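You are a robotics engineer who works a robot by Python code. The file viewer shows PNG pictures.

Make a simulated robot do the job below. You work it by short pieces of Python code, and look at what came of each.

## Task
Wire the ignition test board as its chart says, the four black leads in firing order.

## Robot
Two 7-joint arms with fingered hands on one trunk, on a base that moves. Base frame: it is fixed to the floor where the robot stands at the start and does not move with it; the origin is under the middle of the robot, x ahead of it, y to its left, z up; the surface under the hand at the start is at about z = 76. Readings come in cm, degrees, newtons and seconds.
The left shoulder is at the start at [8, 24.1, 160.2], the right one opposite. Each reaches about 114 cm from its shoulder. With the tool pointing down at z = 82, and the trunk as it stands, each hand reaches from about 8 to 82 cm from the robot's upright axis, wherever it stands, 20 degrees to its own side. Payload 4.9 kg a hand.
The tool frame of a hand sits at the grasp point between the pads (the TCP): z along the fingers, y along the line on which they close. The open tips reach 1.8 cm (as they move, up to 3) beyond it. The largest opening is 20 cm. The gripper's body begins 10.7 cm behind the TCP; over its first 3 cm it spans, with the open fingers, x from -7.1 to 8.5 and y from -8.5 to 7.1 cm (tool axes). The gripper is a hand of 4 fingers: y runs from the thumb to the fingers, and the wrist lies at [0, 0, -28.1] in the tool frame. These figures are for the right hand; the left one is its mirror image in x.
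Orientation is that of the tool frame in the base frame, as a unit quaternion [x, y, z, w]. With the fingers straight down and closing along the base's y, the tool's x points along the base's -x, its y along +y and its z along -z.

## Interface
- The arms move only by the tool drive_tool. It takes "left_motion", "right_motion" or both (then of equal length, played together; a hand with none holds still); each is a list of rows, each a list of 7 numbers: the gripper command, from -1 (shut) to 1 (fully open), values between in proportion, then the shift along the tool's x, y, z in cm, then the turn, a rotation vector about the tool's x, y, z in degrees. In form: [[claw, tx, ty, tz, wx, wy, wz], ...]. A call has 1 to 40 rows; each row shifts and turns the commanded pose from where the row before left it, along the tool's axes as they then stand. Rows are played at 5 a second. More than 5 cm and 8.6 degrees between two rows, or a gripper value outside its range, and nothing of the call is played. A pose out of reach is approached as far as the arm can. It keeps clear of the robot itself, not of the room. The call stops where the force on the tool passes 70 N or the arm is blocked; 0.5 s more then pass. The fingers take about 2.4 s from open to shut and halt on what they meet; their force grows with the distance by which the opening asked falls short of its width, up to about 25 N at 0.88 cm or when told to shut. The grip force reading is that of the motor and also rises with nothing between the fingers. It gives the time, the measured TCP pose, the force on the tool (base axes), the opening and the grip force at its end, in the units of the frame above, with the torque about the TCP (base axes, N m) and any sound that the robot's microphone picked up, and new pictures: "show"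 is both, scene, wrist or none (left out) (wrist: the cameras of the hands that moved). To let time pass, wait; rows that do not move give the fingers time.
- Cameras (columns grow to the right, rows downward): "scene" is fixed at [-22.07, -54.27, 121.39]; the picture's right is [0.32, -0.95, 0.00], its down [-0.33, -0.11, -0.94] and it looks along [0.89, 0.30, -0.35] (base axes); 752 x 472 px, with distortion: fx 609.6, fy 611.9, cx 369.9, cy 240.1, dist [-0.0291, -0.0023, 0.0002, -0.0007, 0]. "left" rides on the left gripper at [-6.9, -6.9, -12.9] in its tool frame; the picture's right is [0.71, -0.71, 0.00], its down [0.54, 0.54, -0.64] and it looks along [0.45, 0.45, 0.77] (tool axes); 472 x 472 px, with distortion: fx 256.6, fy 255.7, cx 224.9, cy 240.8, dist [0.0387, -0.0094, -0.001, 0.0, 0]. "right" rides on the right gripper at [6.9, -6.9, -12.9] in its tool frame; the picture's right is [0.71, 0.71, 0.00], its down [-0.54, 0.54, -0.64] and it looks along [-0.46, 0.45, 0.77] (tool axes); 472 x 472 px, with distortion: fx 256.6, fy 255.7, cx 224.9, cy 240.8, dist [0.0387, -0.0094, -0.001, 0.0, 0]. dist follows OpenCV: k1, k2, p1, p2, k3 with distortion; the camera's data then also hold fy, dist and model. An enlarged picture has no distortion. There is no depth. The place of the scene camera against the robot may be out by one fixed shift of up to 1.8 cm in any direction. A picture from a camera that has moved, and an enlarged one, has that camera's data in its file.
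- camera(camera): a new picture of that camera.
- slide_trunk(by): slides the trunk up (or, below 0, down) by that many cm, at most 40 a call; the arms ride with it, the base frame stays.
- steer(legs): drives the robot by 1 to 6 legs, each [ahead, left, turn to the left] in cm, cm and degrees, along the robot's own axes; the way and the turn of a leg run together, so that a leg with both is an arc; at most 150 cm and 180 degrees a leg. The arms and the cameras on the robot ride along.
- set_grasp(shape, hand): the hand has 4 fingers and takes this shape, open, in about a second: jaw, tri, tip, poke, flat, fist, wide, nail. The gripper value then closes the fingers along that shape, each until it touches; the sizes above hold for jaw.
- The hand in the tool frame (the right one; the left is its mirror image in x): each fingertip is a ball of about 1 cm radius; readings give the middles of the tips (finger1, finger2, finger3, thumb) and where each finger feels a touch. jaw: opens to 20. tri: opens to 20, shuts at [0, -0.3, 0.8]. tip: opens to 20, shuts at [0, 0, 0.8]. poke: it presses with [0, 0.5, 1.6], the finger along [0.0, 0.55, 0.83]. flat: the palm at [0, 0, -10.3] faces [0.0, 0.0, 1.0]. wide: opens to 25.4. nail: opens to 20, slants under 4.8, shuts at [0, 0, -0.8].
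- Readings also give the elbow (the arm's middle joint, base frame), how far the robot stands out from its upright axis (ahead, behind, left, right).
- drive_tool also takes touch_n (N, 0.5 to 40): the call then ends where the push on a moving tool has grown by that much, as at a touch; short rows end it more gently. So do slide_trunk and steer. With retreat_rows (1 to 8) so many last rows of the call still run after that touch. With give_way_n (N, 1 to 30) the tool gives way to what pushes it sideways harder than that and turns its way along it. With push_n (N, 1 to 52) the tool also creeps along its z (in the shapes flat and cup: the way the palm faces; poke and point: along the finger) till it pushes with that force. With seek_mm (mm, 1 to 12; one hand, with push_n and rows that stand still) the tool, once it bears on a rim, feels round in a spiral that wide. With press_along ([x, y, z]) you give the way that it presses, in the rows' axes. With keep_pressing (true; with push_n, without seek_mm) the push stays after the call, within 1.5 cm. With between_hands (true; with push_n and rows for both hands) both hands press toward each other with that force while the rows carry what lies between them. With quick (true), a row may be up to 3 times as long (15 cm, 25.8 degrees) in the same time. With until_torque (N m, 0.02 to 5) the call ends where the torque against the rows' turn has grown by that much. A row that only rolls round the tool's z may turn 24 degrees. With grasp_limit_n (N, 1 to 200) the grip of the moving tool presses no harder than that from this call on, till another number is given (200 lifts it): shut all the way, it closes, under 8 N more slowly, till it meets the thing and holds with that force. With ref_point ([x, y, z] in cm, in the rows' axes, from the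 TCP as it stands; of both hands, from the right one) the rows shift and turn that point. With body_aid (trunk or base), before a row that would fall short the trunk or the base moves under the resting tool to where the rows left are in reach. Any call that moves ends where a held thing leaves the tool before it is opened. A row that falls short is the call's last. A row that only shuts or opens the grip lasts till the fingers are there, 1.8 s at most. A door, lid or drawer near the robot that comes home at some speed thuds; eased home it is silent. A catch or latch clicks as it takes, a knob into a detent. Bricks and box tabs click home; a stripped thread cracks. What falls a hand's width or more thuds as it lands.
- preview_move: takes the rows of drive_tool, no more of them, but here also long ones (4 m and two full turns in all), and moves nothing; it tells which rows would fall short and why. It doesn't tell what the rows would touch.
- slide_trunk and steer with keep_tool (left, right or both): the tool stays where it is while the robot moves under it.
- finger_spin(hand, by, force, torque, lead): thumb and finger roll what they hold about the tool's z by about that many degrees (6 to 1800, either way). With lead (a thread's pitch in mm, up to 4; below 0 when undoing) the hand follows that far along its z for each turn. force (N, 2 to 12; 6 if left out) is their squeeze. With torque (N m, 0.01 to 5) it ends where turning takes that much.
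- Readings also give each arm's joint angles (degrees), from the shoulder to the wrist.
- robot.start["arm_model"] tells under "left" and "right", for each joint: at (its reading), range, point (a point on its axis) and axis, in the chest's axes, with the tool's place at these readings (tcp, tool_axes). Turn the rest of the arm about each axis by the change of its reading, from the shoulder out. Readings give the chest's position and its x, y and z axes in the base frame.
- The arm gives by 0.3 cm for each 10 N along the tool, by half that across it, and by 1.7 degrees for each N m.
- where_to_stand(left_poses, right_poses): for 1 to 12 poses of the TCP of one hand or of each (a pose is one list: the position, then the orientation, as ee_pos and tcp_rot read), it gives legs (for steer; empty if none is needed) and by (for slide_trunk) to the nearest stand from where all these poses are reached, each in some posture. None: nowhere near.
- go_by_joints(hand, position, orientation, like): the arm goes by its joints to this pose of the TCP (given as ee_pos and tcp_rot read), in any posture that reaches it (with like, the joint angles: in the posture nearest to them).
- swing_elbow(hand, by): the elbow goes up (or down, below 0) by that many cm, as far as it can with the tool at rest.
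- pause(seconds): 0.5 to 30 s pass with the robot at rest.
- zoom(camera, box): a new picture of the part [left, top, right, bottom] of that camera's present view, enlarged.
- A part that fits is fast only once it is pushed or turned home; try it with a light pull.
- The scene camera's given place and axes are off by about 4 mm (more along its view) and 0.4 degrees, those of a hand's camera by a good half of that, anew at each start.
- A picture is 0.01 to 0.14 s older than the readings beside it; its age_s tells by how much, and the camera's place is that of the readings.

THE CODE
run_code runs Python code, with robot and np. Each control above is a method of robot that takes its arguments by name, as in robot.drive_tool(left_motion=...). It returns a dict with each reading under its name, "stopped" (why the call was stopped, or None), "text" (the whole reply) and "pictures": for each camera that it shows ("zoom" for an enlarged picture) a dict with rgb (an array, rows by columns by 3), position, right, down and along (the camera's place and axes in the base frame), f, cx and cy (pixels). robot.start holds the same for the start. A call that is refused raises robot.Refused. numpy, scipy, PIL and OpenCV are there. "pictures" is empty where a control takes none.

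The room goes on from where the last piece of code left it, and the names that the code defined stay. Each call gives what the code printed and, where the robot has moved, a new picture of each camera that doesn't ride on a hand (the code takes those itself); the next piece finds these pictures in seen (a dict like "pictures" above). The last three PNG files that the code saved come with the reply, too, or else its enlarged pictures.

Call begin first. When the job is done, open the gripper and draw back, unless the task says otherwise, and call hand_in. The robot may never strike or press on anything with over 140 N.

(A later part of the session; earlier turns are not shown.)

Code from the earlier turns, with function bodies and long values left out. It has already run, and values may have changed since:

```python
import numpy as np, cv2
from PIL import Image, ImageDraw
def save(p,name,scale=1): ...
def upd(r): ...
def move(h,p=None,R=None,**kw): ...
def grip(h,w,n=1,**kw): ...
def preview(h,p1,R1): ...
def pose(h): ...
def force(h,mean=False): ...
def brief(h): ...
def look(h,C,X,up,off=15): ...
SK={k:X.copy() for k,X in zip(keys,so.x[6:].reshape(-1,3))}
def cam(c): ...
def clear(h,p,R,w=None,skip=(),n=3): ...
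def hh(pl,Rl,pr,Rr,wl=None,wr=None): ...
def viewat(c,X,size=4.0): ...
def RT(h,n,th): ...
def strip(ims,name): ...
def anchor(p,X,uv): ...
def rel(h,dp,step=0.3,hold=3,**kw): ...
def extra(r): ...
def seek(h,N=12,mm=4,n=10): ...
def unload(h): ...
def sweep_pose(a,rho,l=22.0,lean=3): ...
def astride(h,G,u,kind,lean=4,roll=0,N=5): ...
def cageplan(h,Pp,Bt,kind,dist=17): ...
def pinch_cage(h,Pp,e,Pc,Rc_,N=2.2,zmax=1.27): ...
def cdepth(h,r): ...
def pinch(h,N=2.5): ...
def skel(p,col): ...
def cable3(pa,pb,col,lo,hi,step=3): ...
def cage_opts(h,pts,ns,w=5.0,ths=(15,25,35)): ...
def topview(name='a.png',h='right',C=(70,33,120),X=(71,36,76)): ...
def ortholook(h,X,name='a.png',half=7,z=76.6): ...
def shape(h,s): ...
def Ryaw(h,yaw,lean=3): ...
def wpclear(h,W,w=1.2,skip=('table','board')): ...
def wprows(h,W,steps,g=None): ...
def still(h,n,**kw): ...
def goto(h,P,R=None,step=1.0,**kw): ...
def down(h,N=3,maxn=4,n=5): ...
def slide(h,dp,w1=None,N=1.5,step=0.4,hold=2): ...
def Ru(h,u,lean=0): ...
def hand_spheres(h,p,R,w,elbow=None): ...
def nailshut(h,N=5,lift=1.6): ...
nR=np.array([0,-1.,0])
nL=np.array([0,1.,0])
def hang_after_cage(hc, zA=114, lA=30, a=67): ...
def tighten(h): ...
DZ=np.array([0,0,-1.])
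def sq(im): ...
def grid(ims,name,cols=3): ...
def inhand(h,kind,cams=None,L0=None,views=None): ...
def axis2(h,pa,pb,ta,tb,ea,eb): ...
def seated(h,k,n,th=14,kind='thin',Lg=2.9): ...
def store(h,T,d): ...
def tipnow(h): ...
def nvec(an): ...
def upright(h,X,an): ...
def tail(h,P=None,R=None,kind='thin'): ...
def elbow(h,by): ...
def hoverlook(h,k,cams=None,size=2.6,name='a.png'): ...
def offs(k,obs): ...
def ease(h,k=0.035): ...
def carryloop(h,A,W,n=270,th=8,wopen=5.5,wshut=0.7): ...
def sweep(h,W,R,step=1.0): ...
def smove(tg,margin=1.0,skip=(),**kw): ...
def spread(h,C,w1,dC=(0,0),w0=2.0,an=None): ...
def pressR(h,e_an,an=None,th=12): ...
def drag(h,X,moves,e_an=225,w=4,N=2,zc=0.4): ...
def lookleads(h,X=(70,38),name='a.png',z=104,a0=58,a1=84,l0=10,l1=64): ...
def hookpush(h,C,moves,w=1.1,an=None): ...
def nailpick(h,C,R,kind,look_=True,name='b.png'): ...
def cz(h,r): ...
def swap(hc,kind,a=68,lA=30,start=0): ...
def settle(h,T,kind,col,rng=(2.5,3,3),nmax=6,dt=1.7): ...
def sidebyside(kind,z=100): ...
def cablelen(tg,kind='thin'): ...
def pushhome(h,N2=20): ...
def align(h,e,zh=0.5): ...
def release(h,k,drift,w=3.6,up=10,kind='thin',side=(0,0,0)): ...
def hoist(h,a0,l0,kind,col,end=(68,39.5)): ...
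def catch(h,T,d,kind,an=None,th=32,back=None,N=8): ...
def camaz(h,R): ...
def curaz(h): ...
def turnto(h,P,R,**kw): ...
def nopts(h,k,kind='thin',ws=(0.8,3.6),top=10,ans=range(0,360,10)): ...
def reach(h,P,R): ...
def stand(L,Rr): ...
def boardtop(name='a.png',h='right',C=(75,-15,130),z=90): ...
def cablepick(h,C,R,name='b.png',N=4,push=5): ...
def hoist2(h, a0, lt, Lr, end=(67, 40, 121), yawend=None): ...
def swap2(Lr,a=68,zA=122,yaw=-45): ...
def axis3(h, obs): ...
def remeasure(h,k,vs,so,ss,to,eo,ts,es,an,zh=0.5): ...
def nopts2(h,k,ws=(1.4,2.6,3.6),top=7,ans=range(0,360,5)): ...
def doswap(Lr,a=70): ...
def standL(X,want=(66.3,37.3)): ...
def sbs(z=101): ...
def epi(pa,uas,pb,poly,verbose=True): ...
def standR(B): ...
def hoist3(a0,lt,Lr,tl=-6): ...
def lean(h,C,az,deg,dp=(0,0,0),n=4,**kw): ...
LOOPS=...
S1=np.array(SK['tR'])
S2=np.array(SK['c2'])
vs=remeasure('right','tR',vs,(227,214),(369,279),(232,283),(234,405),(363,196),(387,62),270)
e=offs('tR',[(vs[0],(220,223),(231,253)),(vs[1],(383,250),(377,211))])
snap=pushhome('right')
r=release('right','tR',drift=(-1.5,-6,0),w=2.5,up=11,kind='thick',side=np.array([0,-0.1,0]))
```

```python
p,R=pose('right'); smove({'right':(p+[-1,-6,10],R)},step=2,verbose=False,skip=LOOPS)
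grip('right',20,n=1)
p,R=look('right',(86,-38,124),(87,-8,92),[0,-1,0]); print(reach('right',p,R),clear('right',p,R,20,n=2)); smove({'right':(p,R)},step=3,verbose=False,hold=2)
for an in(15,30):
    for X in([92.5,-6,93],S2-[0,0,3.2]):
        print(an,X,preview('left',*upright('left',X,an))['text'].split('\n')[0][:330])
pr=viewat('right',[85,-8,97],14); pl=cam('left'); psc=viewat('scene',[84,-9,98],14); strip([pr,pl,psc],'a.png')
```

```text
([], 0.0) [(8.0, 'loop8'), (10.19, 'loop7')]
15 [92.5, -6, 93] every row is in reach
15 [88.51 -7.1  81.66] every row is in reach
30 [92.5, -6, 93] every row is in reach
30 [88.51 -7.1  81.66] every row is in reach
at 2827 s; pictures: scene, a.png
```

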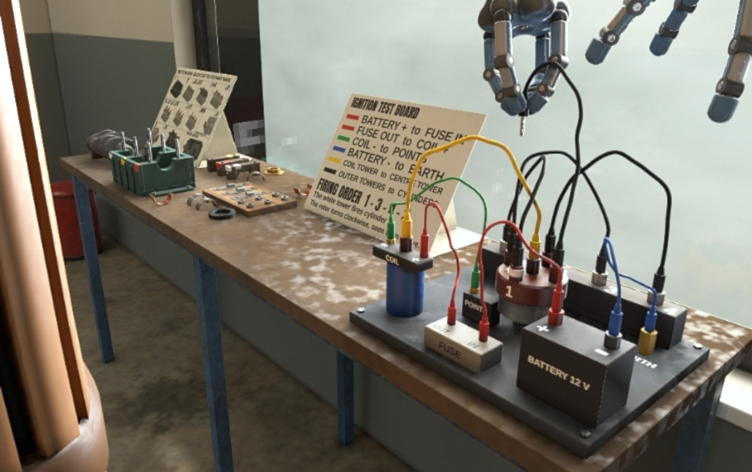

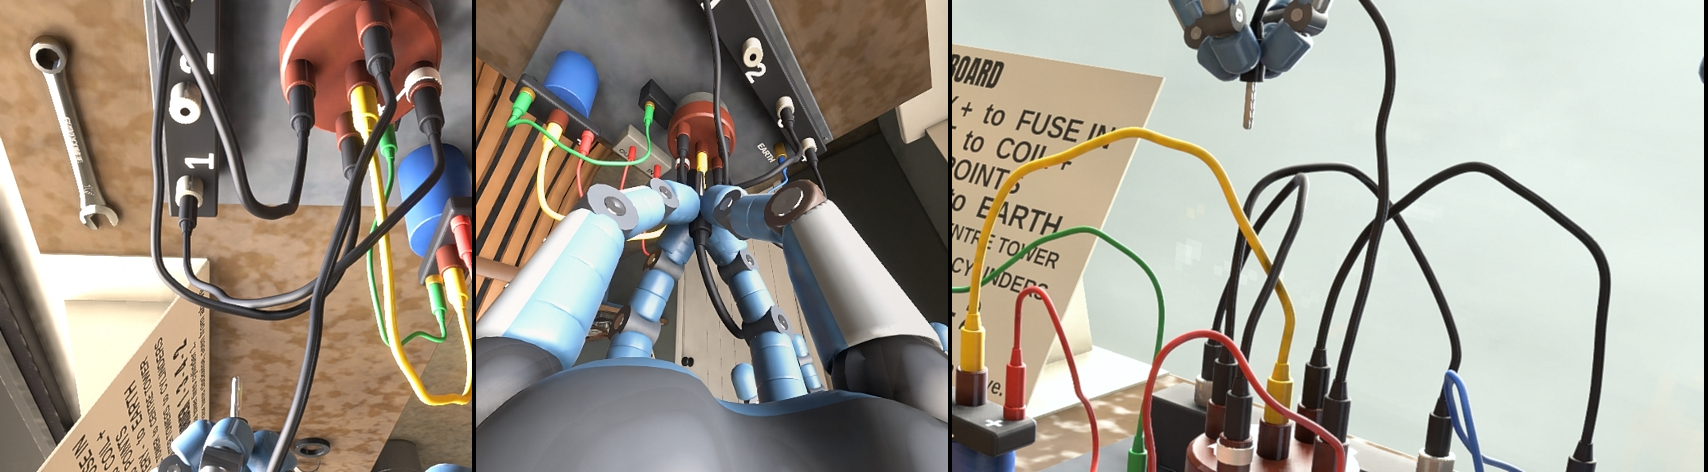

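```python
for w,an,st in(([89,-4,103.3],35,1.0),([93,-5.5,102],22,1.0),([93,-5.8,95],22,0.8),([92,-6.2,89.5],22,0.7)):
    r=smove({'left':upright('left',w,an)},step=st,verbose=False,skip=LOOPS,touch_n=4,hold=2); print(w,r['stopped'],force('left'))
    if r['stopped']: break
print(brief('left'))
pr=viewat('right',[87,-8,95],13); pl=cam('left'); psc=viewat('scene',[85,-9,96],14); strip([pr,pl,psc],'a.png')
```

```text
[89, -4, 103.3] None [-0.1  -0.41  0.2 ]
[93, -5.5, 102] None [-0.63  0.08 -0.4 ]
[93, -5.8, 95] None [-0.38  0.24  0.2 ]
[92, -6.2, 89.5] None [ 0.41 -0.1  -0.5 ]
left p=[92.56 -5.87 94.66] F=[ 0.41 -0.1  -0.5 ] w=1.28 gf=24.8 q=[5.4, 65.8, -84.5, 46.7, 86.0, -85.4, -163.5]
at 2840 s; pictures: scene, a.png
```

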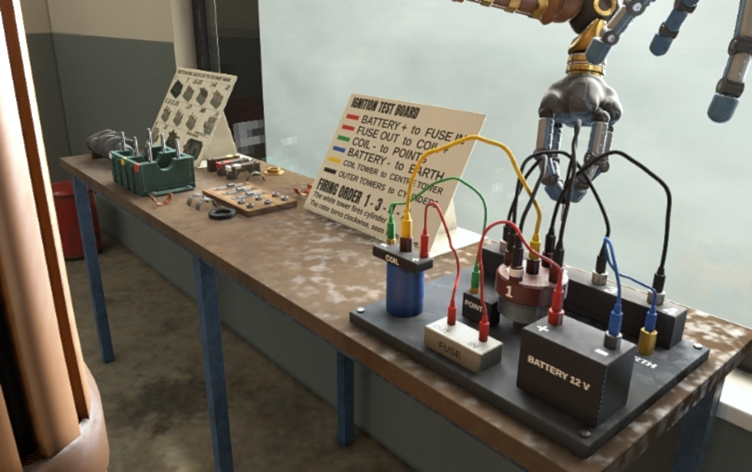

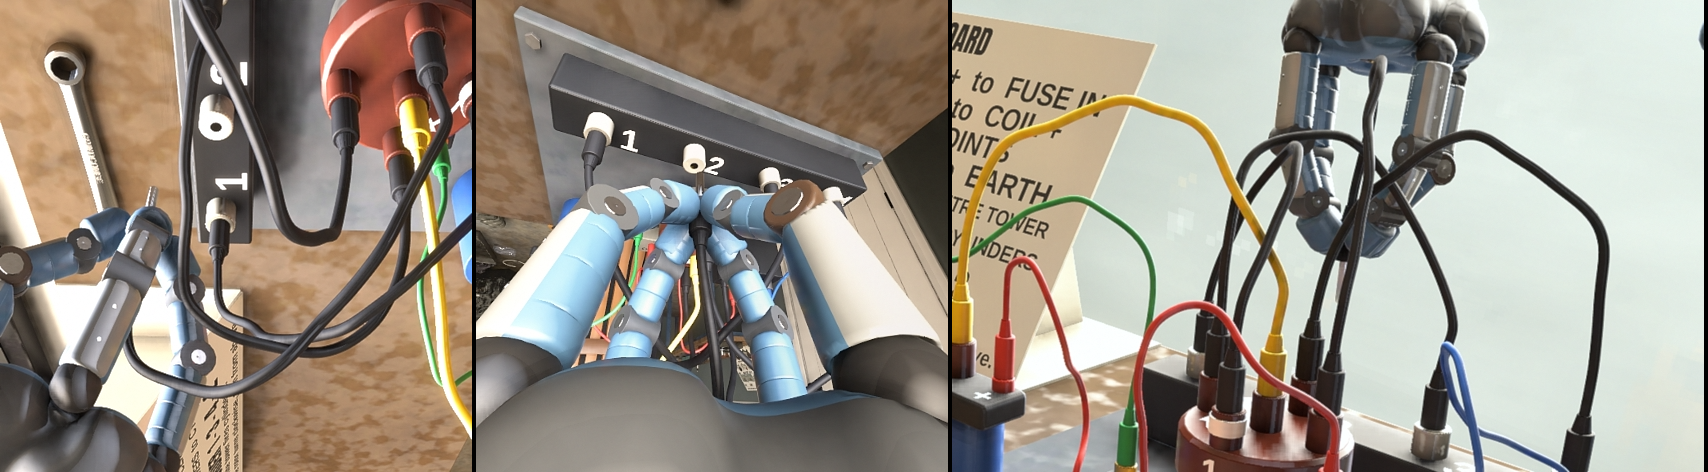

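```python
for w in(S2+[1.5,0.3,2.6],S2+[0,0,1.3]):
    r=smove({'left':upright('left',w,27)},step=0.5,verbose=False,skip=LOOPS+('c2',),margin=0.2,touch_n=4,hold=2); print(r['stopped'],force('left'))
    if r['stopped']: break
print(brief('left'))
vs=hoverlook('left','c2',cams=('left','right','scene')); save(viewat('right',[87,-8,93],13),'b.png')
```

```text
None [-0.03 -0.14  0.5 ]
None [ 1.28  0.78 -0.2 ]
left p=[89.08 -7.02 91.27] F=[ 1.28  0.78 -0.2 ] w=1.24 gf=25.6 q=[9.2, 62.1, -86.8, 54.6, 84.3, -81.6, -154.3]
left hole score 170.1 uv [229.87 187.05] at [88.75 -7.02 84.86] tip-hole [-0.06 -0.21  1.19] tip uv [243.82 264.52]
right hole score 42.0 uv [236.18 224.4 ] at [88.65 -7.   84.86] tip-hole [ 0.04 -0.23  1.19] tip uv [232.59 243.9 ]
scene hole score -0.6 uv [332.52 279.55] at [87.79 -6.94 84.86] tip-hole [ 0.9  -0.29  1.19] tip uv [386.56 206.57]
at 2843 s; pictures: scene, a.png, b.png
```

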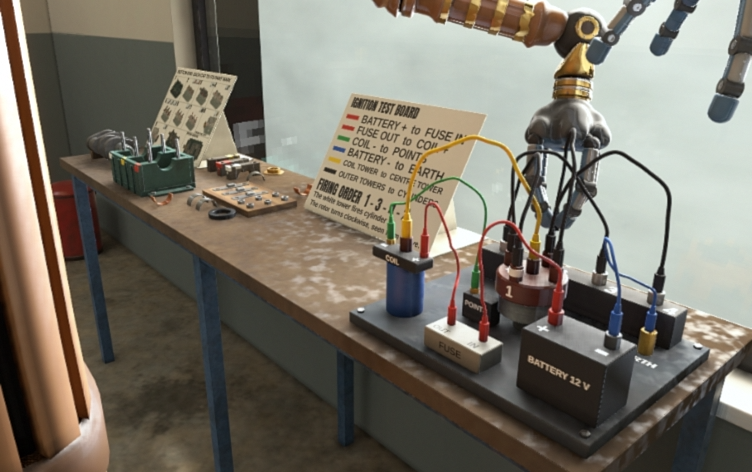

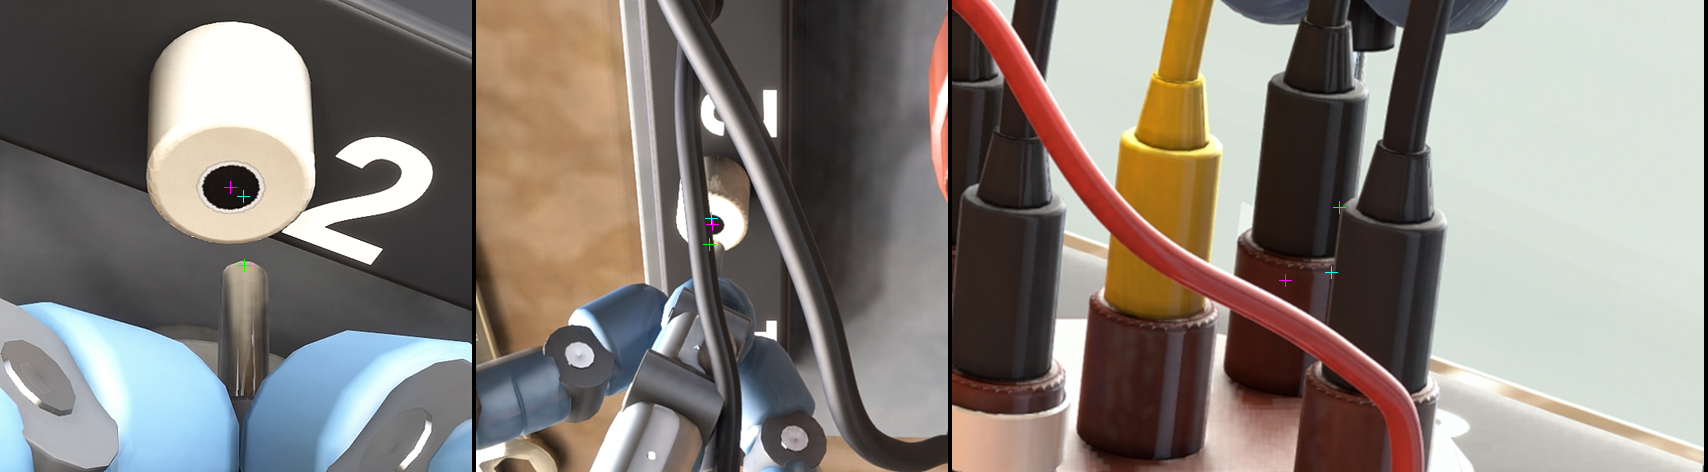

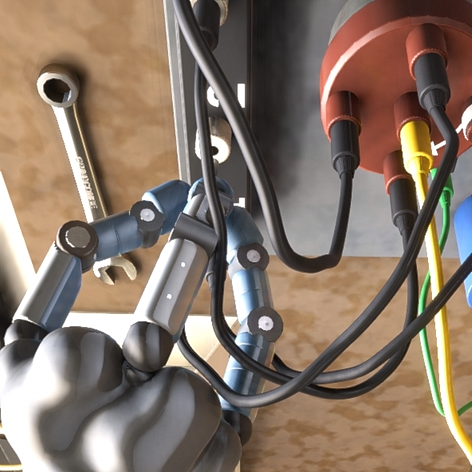

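```python
p,R=look('right',(93.5,-37,120),S2+[0,0,2],[0,-1,0]); print(reach('right',p,R),clear('right',p,R,20,n=3),hh(*(pose('left')+(p,R))),preview('right',p,R)['text'][:120])
smove({'right':(p,R)},step=2,verbose=False,hold=2)
vs=hoverlook('left','c2',cams=('left','right'),size=2.2)
```

```text
([], -10.0) [(5.79, 'loop8'), (7.18, 'loop7'), (9.38, 'loop6')] 7.438921660727745 every row is in reach
right fingertips at the last pose, as now bent (base frame): [[55.6, -70.3, 108.9], [64.0, -57.9, 
left hole score 175.1 uv [230.63 186.48] at [88.75 -7.04 84.86] tip-hole [-0.08 -0.2   1.19] tip uv [243.27 264.57]
right hole score 186.4 uv [233.74 229.76] at [88.65 -6.86 84.86] tip-hole [ 0.02 -0.38  1.19] tip uv [238.83 246.85]
at 2845 s; pictures: scene, a.png
```

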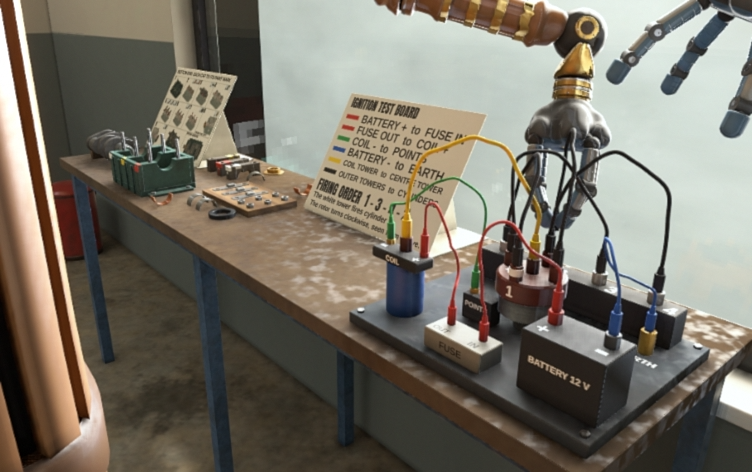

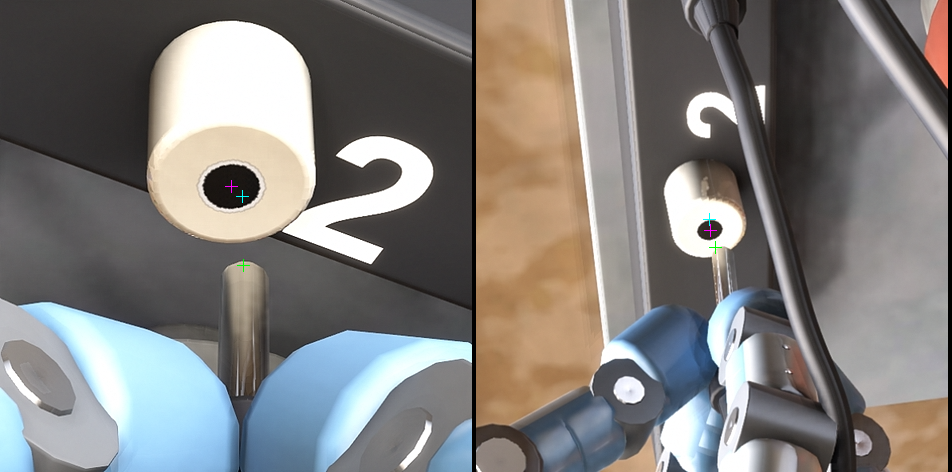

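```python
S=S2; a0=anchor(vs[0],S,(231,186))[0]; a1=anchor(vs[1],S,(234,230))[0]
T,d=axis3('left',[(a0,(244,270),(243,392)),(a1,(245,251),(250,296))]); print(T-S)
if np.degrees(np.arccos(d@DZ))>3.5:
    store('left',T,d); P,R=upright('left',S+[0,0,0.9],27); move('left',P,R,step=0.5,hold=2,verbose=False); align('left',tipnow('left')[0]-S,0.5)
else:
    store('left',T,tipnow('left')[1]); align('left',T-S,0.5)
vs=hoverlook('left','c2',cams=('left','right'),size=2.2)
```

```text
left tip [88.37 -7.34 86.09] [0. 0.] d [-0.07 -0.06 -1.  ] tip-gc [-0.56 -0.23 -4.39]
[-0.14 -0.25  1.22]
left TIP [-0.8  -0.66  5.13] AX [-0.18 -0.18  0.97]
rel [ 0.06 -0.02 -0.6 ] got [-0.02 -0.   -0.74] F [0.63 0.3  0.44] 
left hole score 131.2 uv [240.71 210.49] at [88.73 -7.06 84.86] tip-hole [-0.32 -0.03  0.36] tip uv [231.12 248.25]
right hole score 142.7 uv [228.98 234.6 ] at [88.65 -6.92 84.86] tip-hole [-0.24 -0.17  0.36] tip uv [238.88 237.32]
at 2848 s; pictures: scene, a.png
```

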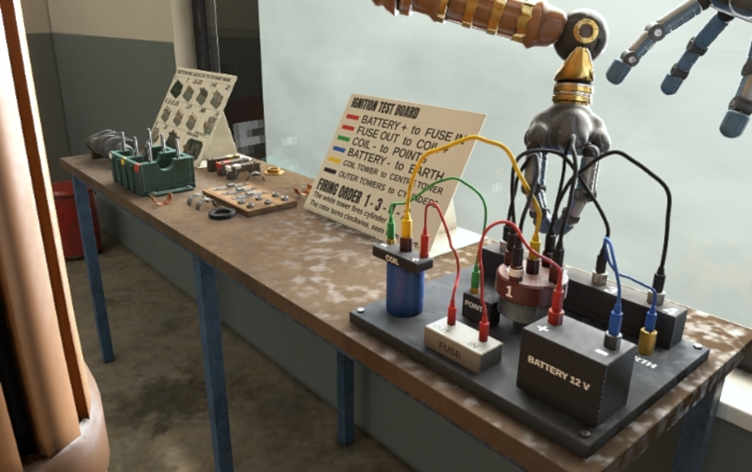

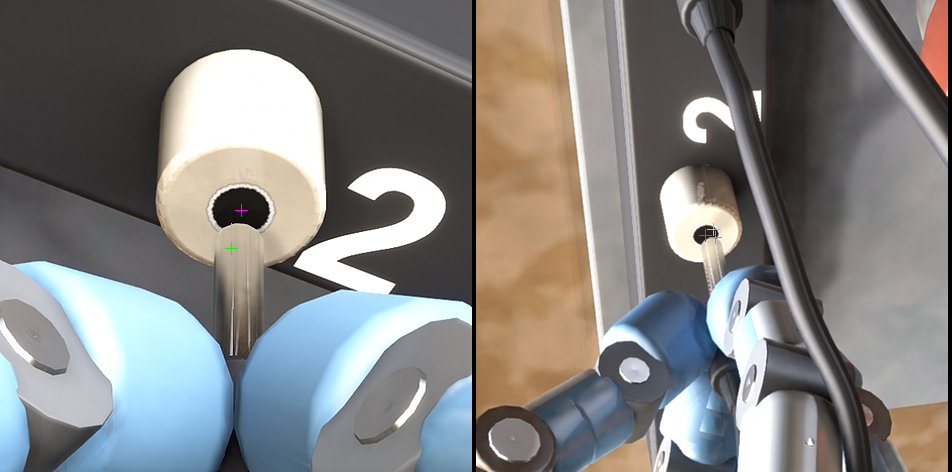

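```python
e=offs('c2',[(vs[0],(241,210),(240,232)),(vs[1],(229,235),(235,241))])
if np.linalg.norm(e[:2])>0.15: rel('left',[-e[0]*0.8,-e[1]*0.8,0],hold=3)
snap=pushhome('left')
if (snap and force('left')[2]<15) or not snap: r=seek('left',N=21,mm=0,n=8)
strip([viewat('left',S2+[0,0,1],3.5),viewat('right',S2+[0,0,1.5],3),viewat('right',[87,-8,93],13)],'a.png')
```

```text
tip-socket [-0.11 -0.03  0.3 ] [0.02 0.02]
seek [ 0.05  0.1  -2.17] [-0.03 -0.72  1.5 ] 2858.7 ['the left tool went since the first touch: [0.02, -0.06, -0.67]', 'stopped in row 10 (left hand): it sank and bears again, or is held from two sides; the commanded pose is now the measured one']
seek [ 0.08 -0.08 -0.18] [-3.04  0.97 19.5 ] 2860.9 []
rel [-0.11  0.03  0.  ] got [-0.04  0.02 -0.04] F [-0.06 -0.53 18.35] 
[]
seek [ 0.07  0.04 -0.99] [ 0.48  0.17 23.5 ] 2864.0 ['heard: snap']
sank 3.38 snap True tip [88.59 -6.95 81.84]
left p=[88.9  -6.98 87.07] F=[ 0.48  0.17 23.5 ] w=1.2 gf=24.9 [[-1.36, 0.09, 0.83], [0.02, 1.4, 0.75], [1.36, 0.0, 0.68], [-0.02, -1.36, 0.63]] [[-0.89, 0.04, 0.76], [-0.05, 0.73, 0.69], [0.66, 0.13, 0.55], [0.0, -0.84, 0.85]]
at 2864 s; pictures: scene, a.png
```

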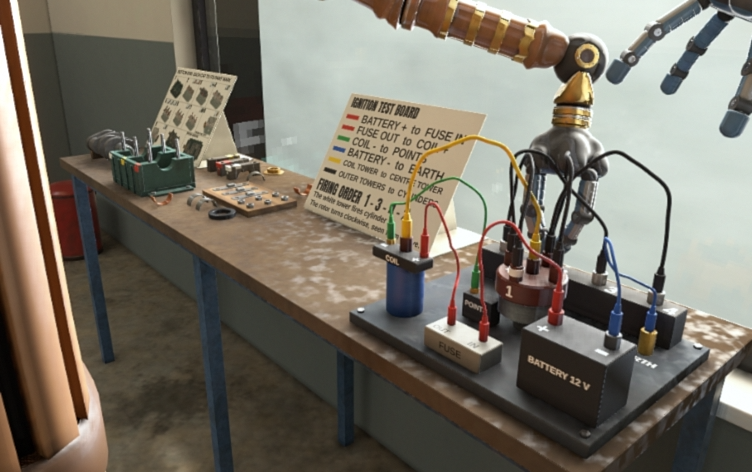

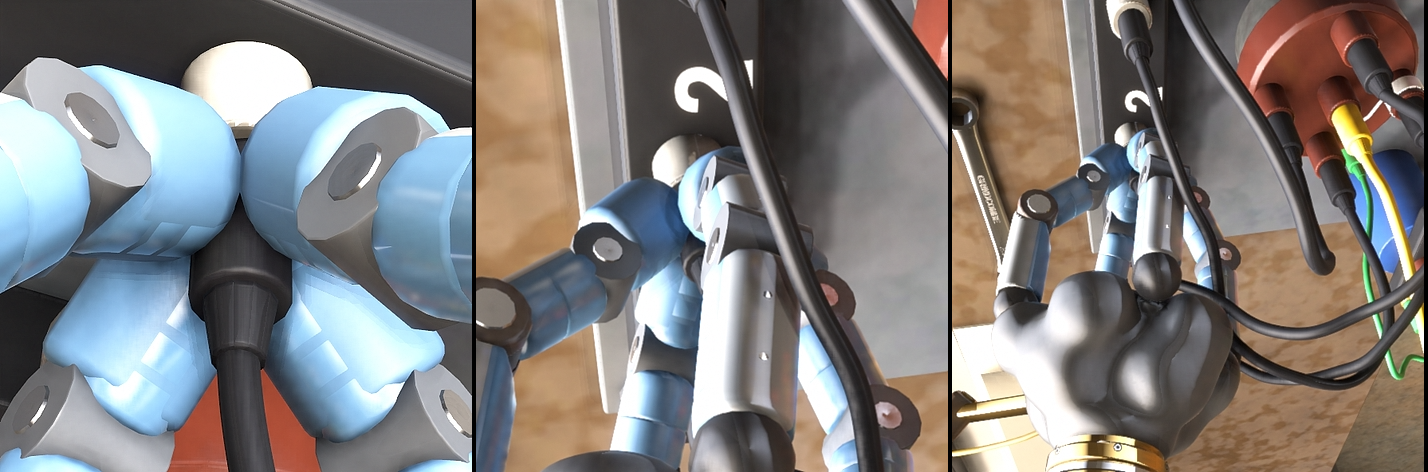

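```python
r=release('left','c2',drift=(4.5,2,0),w=3.2,up=12,kind='thick'); print(r['stopped'],force('left'))
if not r['stopped']:
    p,R=pose('left'); r=move('left',p+[0,1,12],R,step=1.5,touch_n=4); print(r['stopped'])
strip([cam('left'),viewat('right',[87,-8,93],13),viewat('scene',[84,-9,96],15)],'a.png')
```

```text
rel [0.  0.  0.6] got [-0.04  0.02  0.05] F [ 3.09 -3.55  7.82] 
rel [0.   0.   0.21] got [-0.12 -0.11 -0.03] F [ 2.95 -3.06  2.98] 
rel [0.  0.  0.5] got [-0.12  0.09  0.3 ] F [1.47 0.07 0.5 ] 
left p=[93.14 -4.94 99.57] F=[ 0.96 -0.24 -0.2 ] w=3.14 gf=0.1 q=[10.5, 68.3, -85.0, 58.6, 82.2, -87.4, -151.1] err=0.19cm 0.0deg
None [ 0.96 -0.24 -0.2 ]
left p=[ 93.    -4.06 111.44] F=[-0.41  0.1   0.6 ] w=3.14 gf=0.1 q=[14.2, 74.9, -81.6, 67.9, 86.5, -95.3, -145.3] err=0.23cm 0.0deg
None
at 2882 s; pictures: scene, a.png
```

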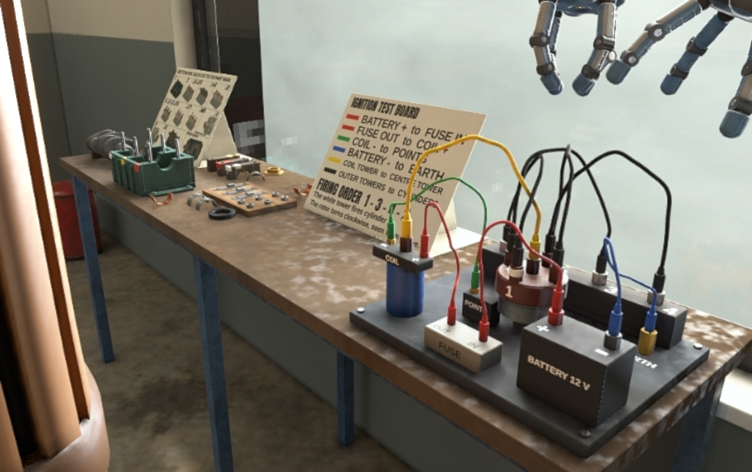

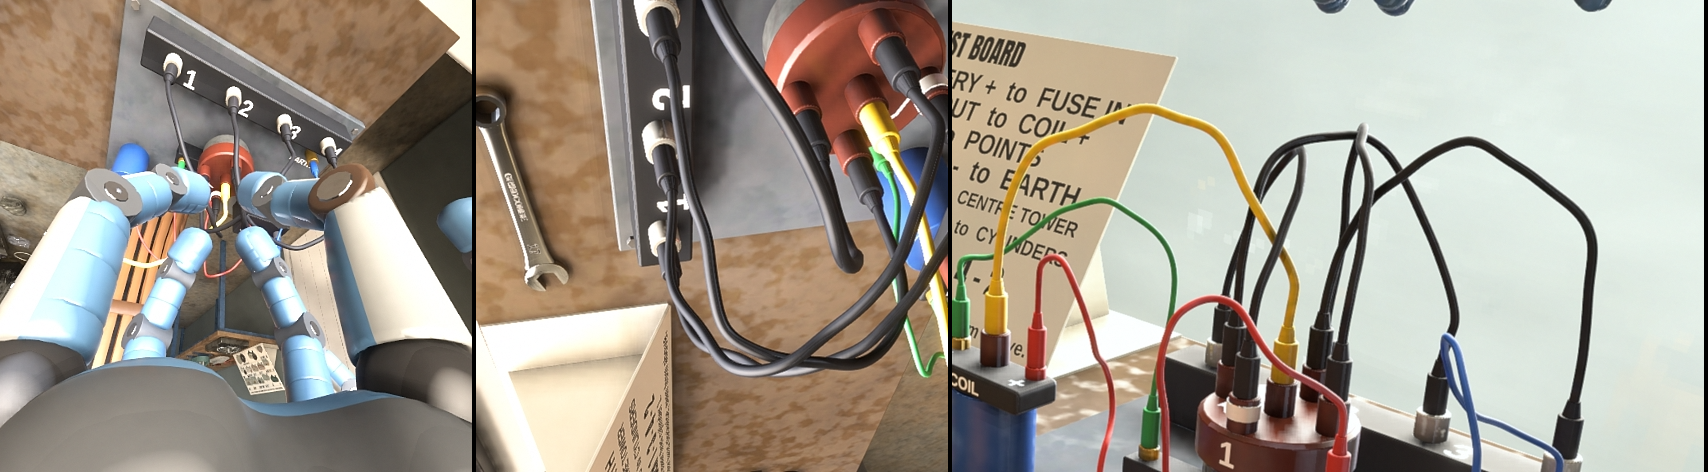

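```python
def lab(p,t):
    im=sq(p).copy(); im=cv2.resize(im,(310,310),interpolation=cv2.INTER_AREA); cv2.putText(im,t,(6,24),0,0.8,(0,255,255),2); return im
def sheet(items,name,cols=6):
    while len(items)%cols: items.append(np.zeros_like(items[0]))
    Image.fromarray(np.vstack([np.hstack(items[i:i+cols]) for i in range(0,len(items),cols)])).save(name)
back=[lab(viewat('left',np.array(SK[k])+[0,0,0.8],2.2),k+' (L)') for k in('c1','c2','c3','c4')]
smove({'left':([82,14,118],RT('left',nvec(70),10))},step=2.5,verbose=False,skip=LOOPS)
turnto('right',[70,-40,120],RT('right',nR,10))
names=['bat+','fin','fout','coil+','coil-','pts','bat-','earth','coilT','tC','tw','tL','tB','tR','c1','c2','c3','c4']
sheet([lab(viewat('scene',np.array(SK[k])+[0,0,0.8],2.2),k) for k in names]+back,'a.png')
save(viewat('scene',[93,40,90],20),'b.png')
```

```text
left p=[ 82.36  14.36 117.91] F=[ 0.04 -0.45  0.4 ] w=3.14 gf=0.0 q=[48.2, 72.5, -81.6, 109.7, 83.7, -96.5, -95.4] err=0.52cm 0.6deg
at 2886 s; pictures: scene, a.png, b.png
```

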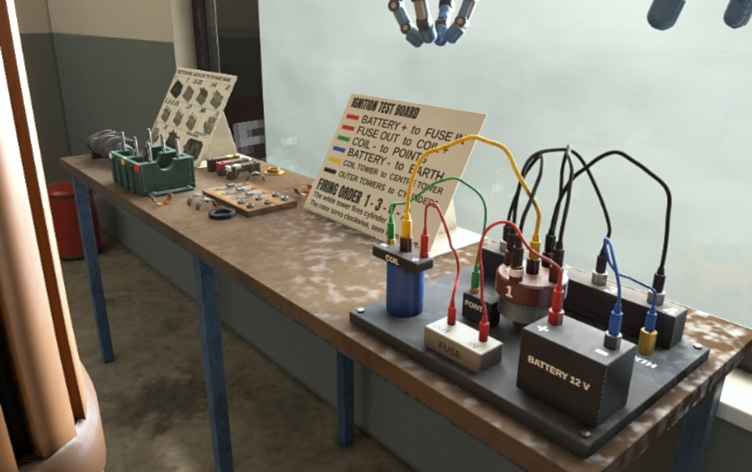

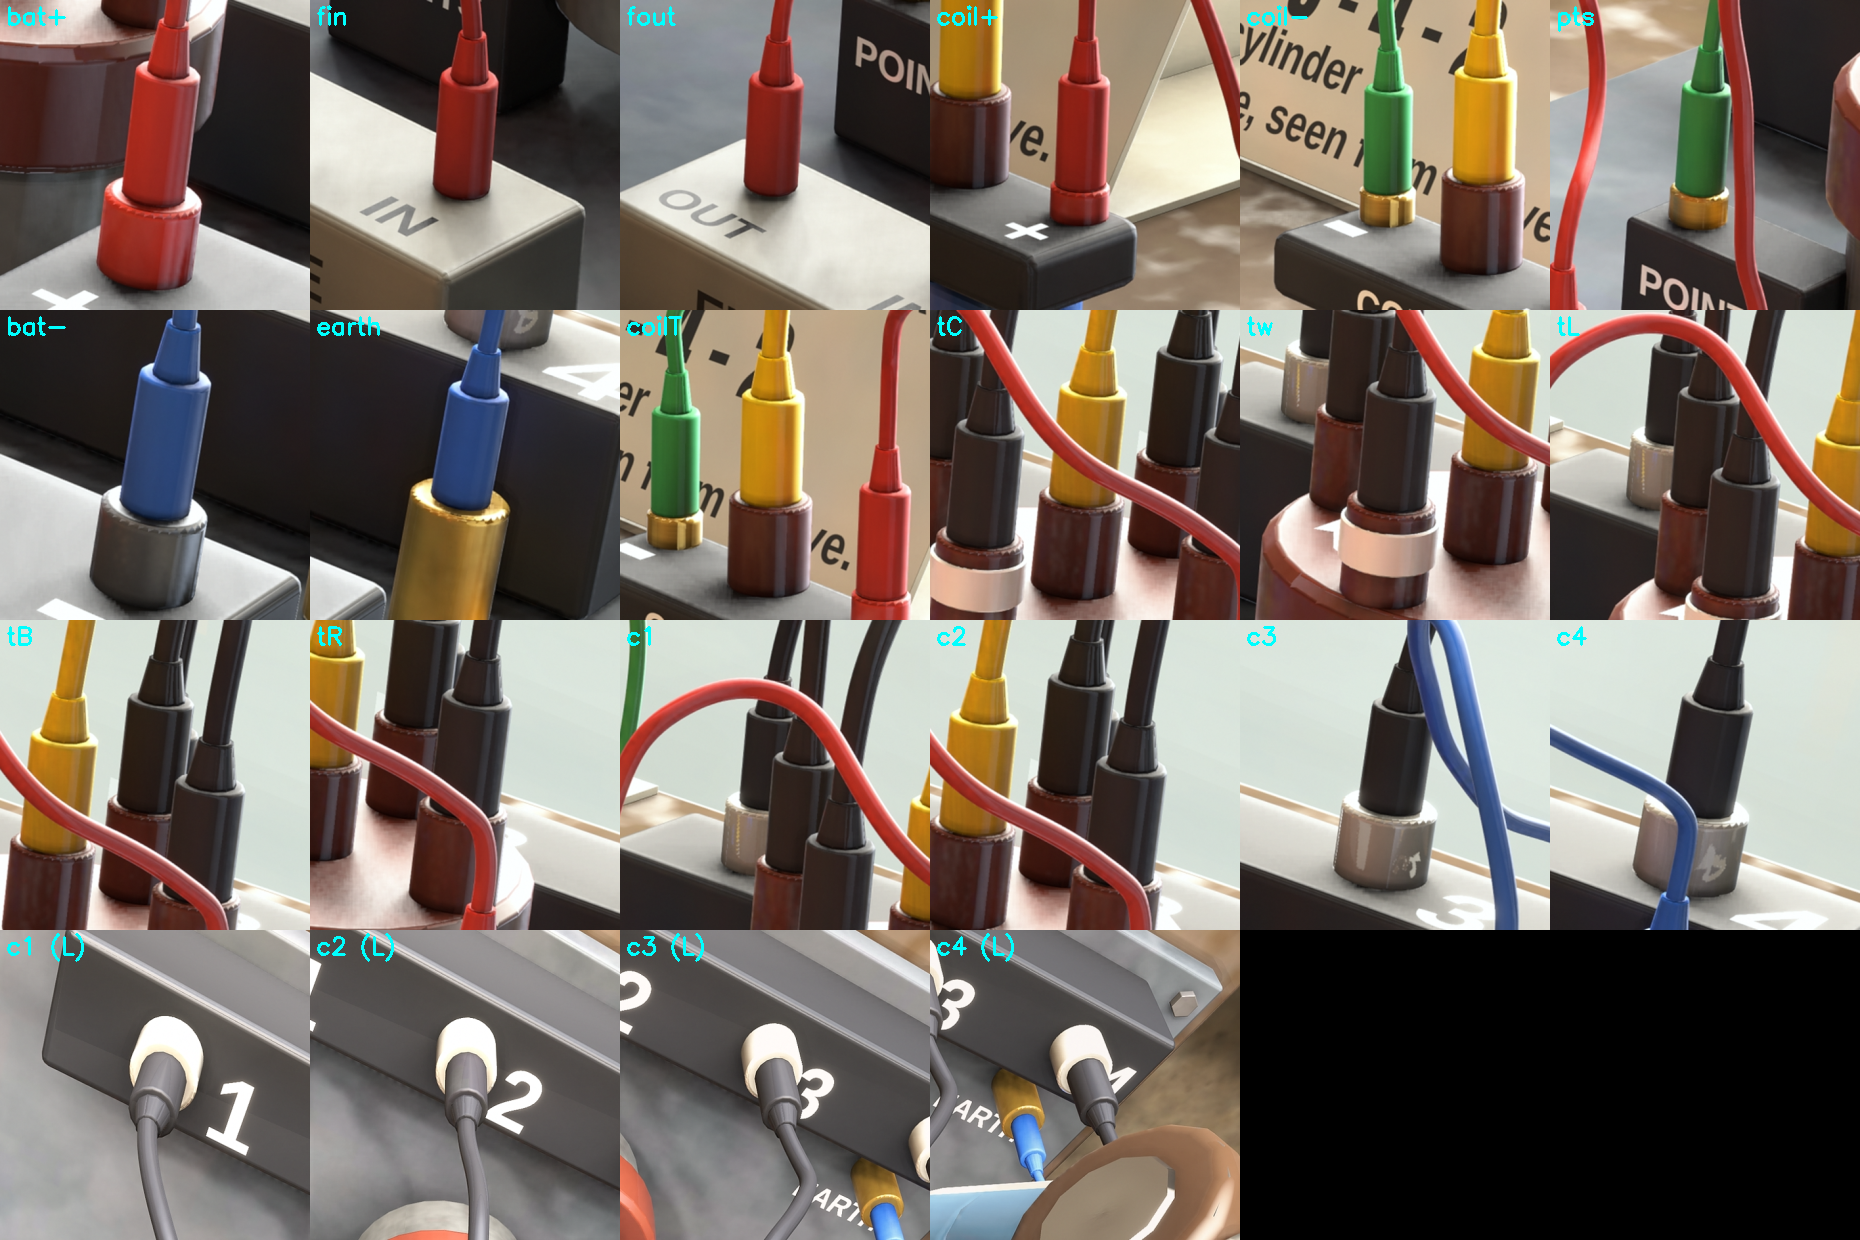

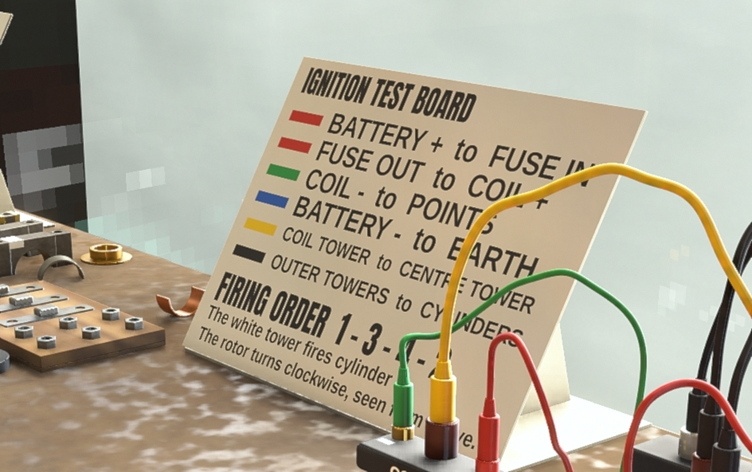

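```python
smove({'left':([70,32,116],RT('left',nL,5))},step=2.5,verbose=False); grip('left',20,n=5)
pz=boardtop('a.png',C=(80,-14,132))
smove({'right':([62,-36,120],RT('right',nR,5)),'left':([62,34,118],RT('left',nL,5))},step=2.5,verbose=False,hold=2)
r=upd(robot.pause(seconds=3)); print(extra(r)); print(brief('left')); print(brief('right'))
now=robot.camera(camera='scene')['pictures']['scene']['rgb']; st=robot.start['pictures']['scene']['rgb']
Image.fromarray(np.hstack([st,now])).save('b.png')
Image.fromarray(np.hstack([cv2.resize(i[60:260,50:350],None,fx=3,fy=3,interpolation=cv2.INTER_CUBIC) for i in(st,now)])).save('c.png')
```

```text
[]
left p=[ 61.79  33.99 117.82] F=[-0.04  0.45 -0.1 ] w=19.86 gf=0.1 q=[88.2, 74.3, -90.9, 139.7, 82.2, -97.4, -84.3]
right p=[ 62.11 -36.35 119.81] F=[-0.46  0.19 -0.5 ] w=19.93 gf=0.0 q=[85.8, 90.5, -95.3, 140.8, 89.0, -81.9, -80.0]
at 2904 s; pictures: scene, a.png, b.png, c.png
```

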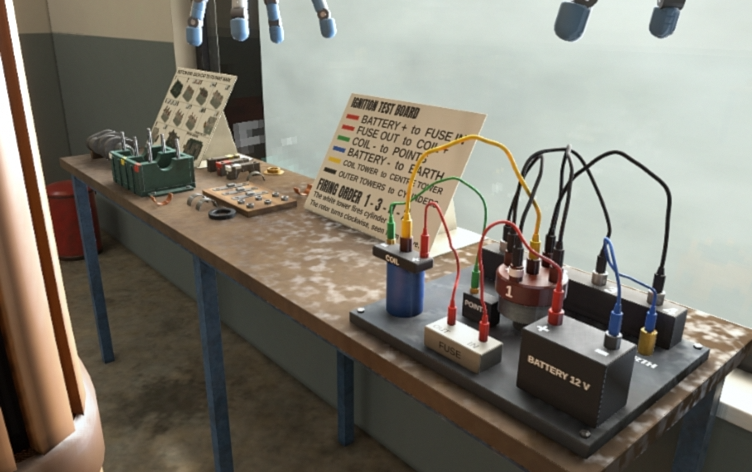

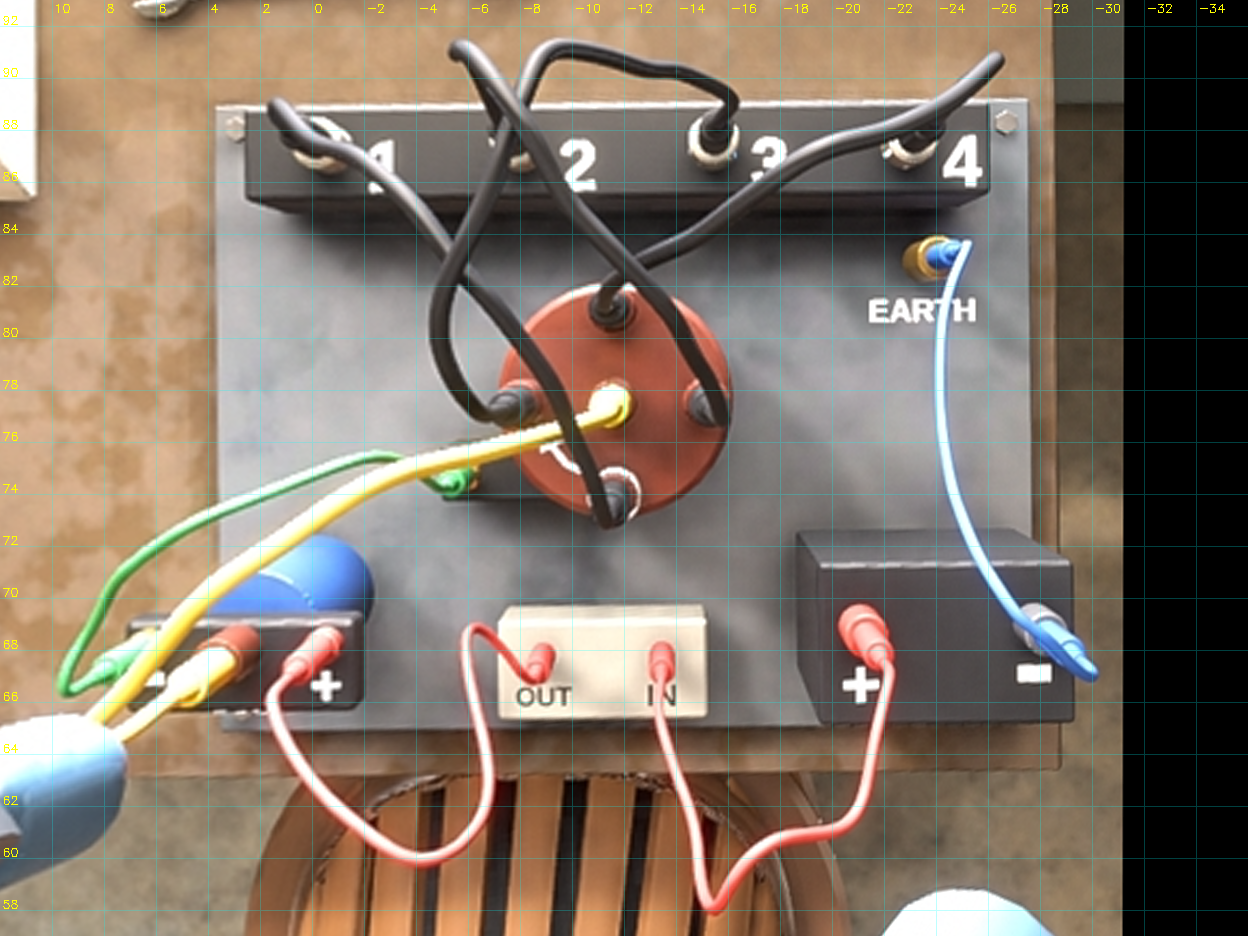

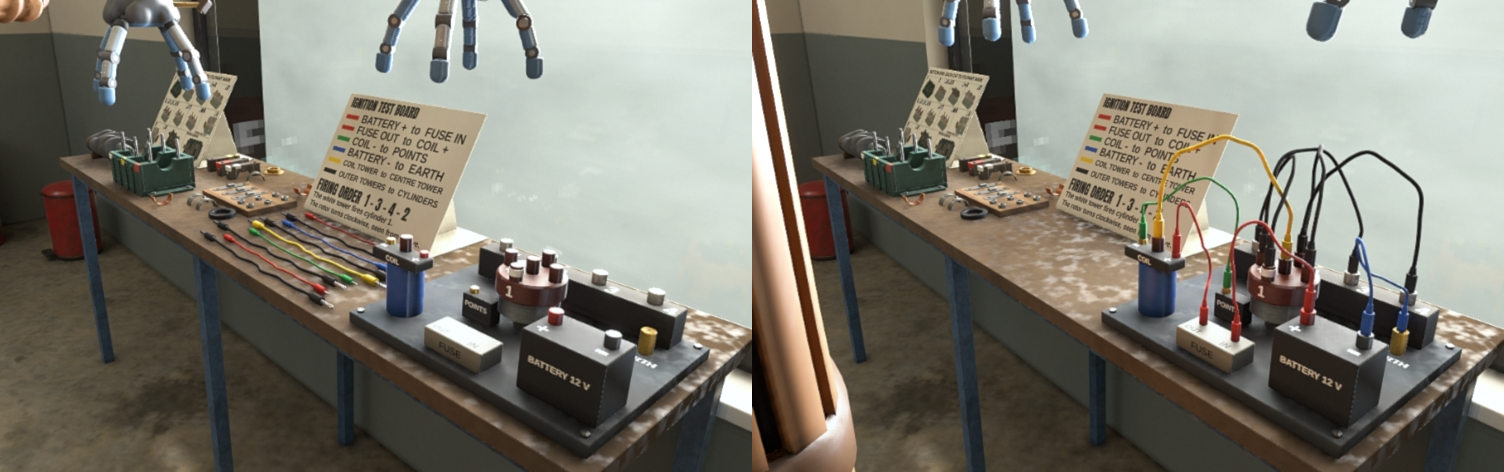

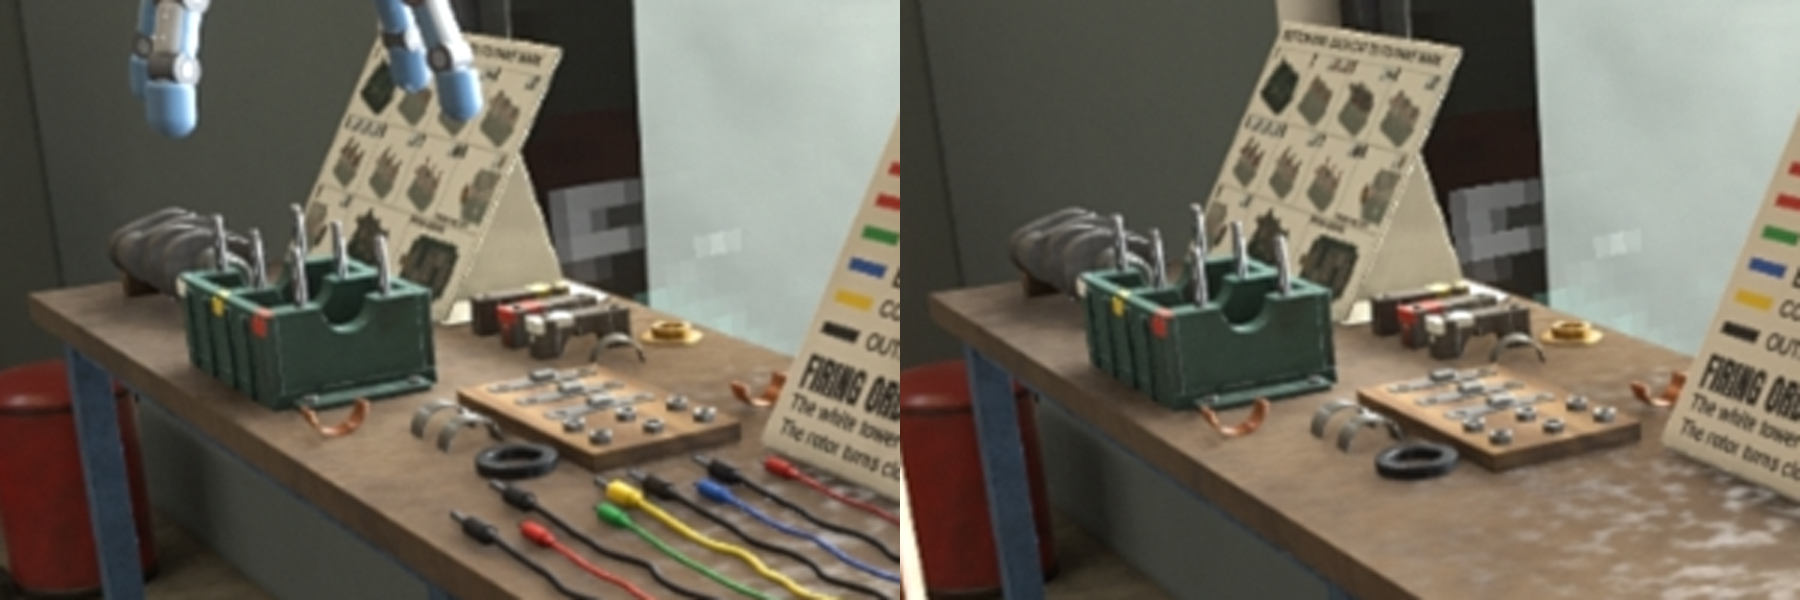

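Request:
hand_in()

```text
Handed in.
```

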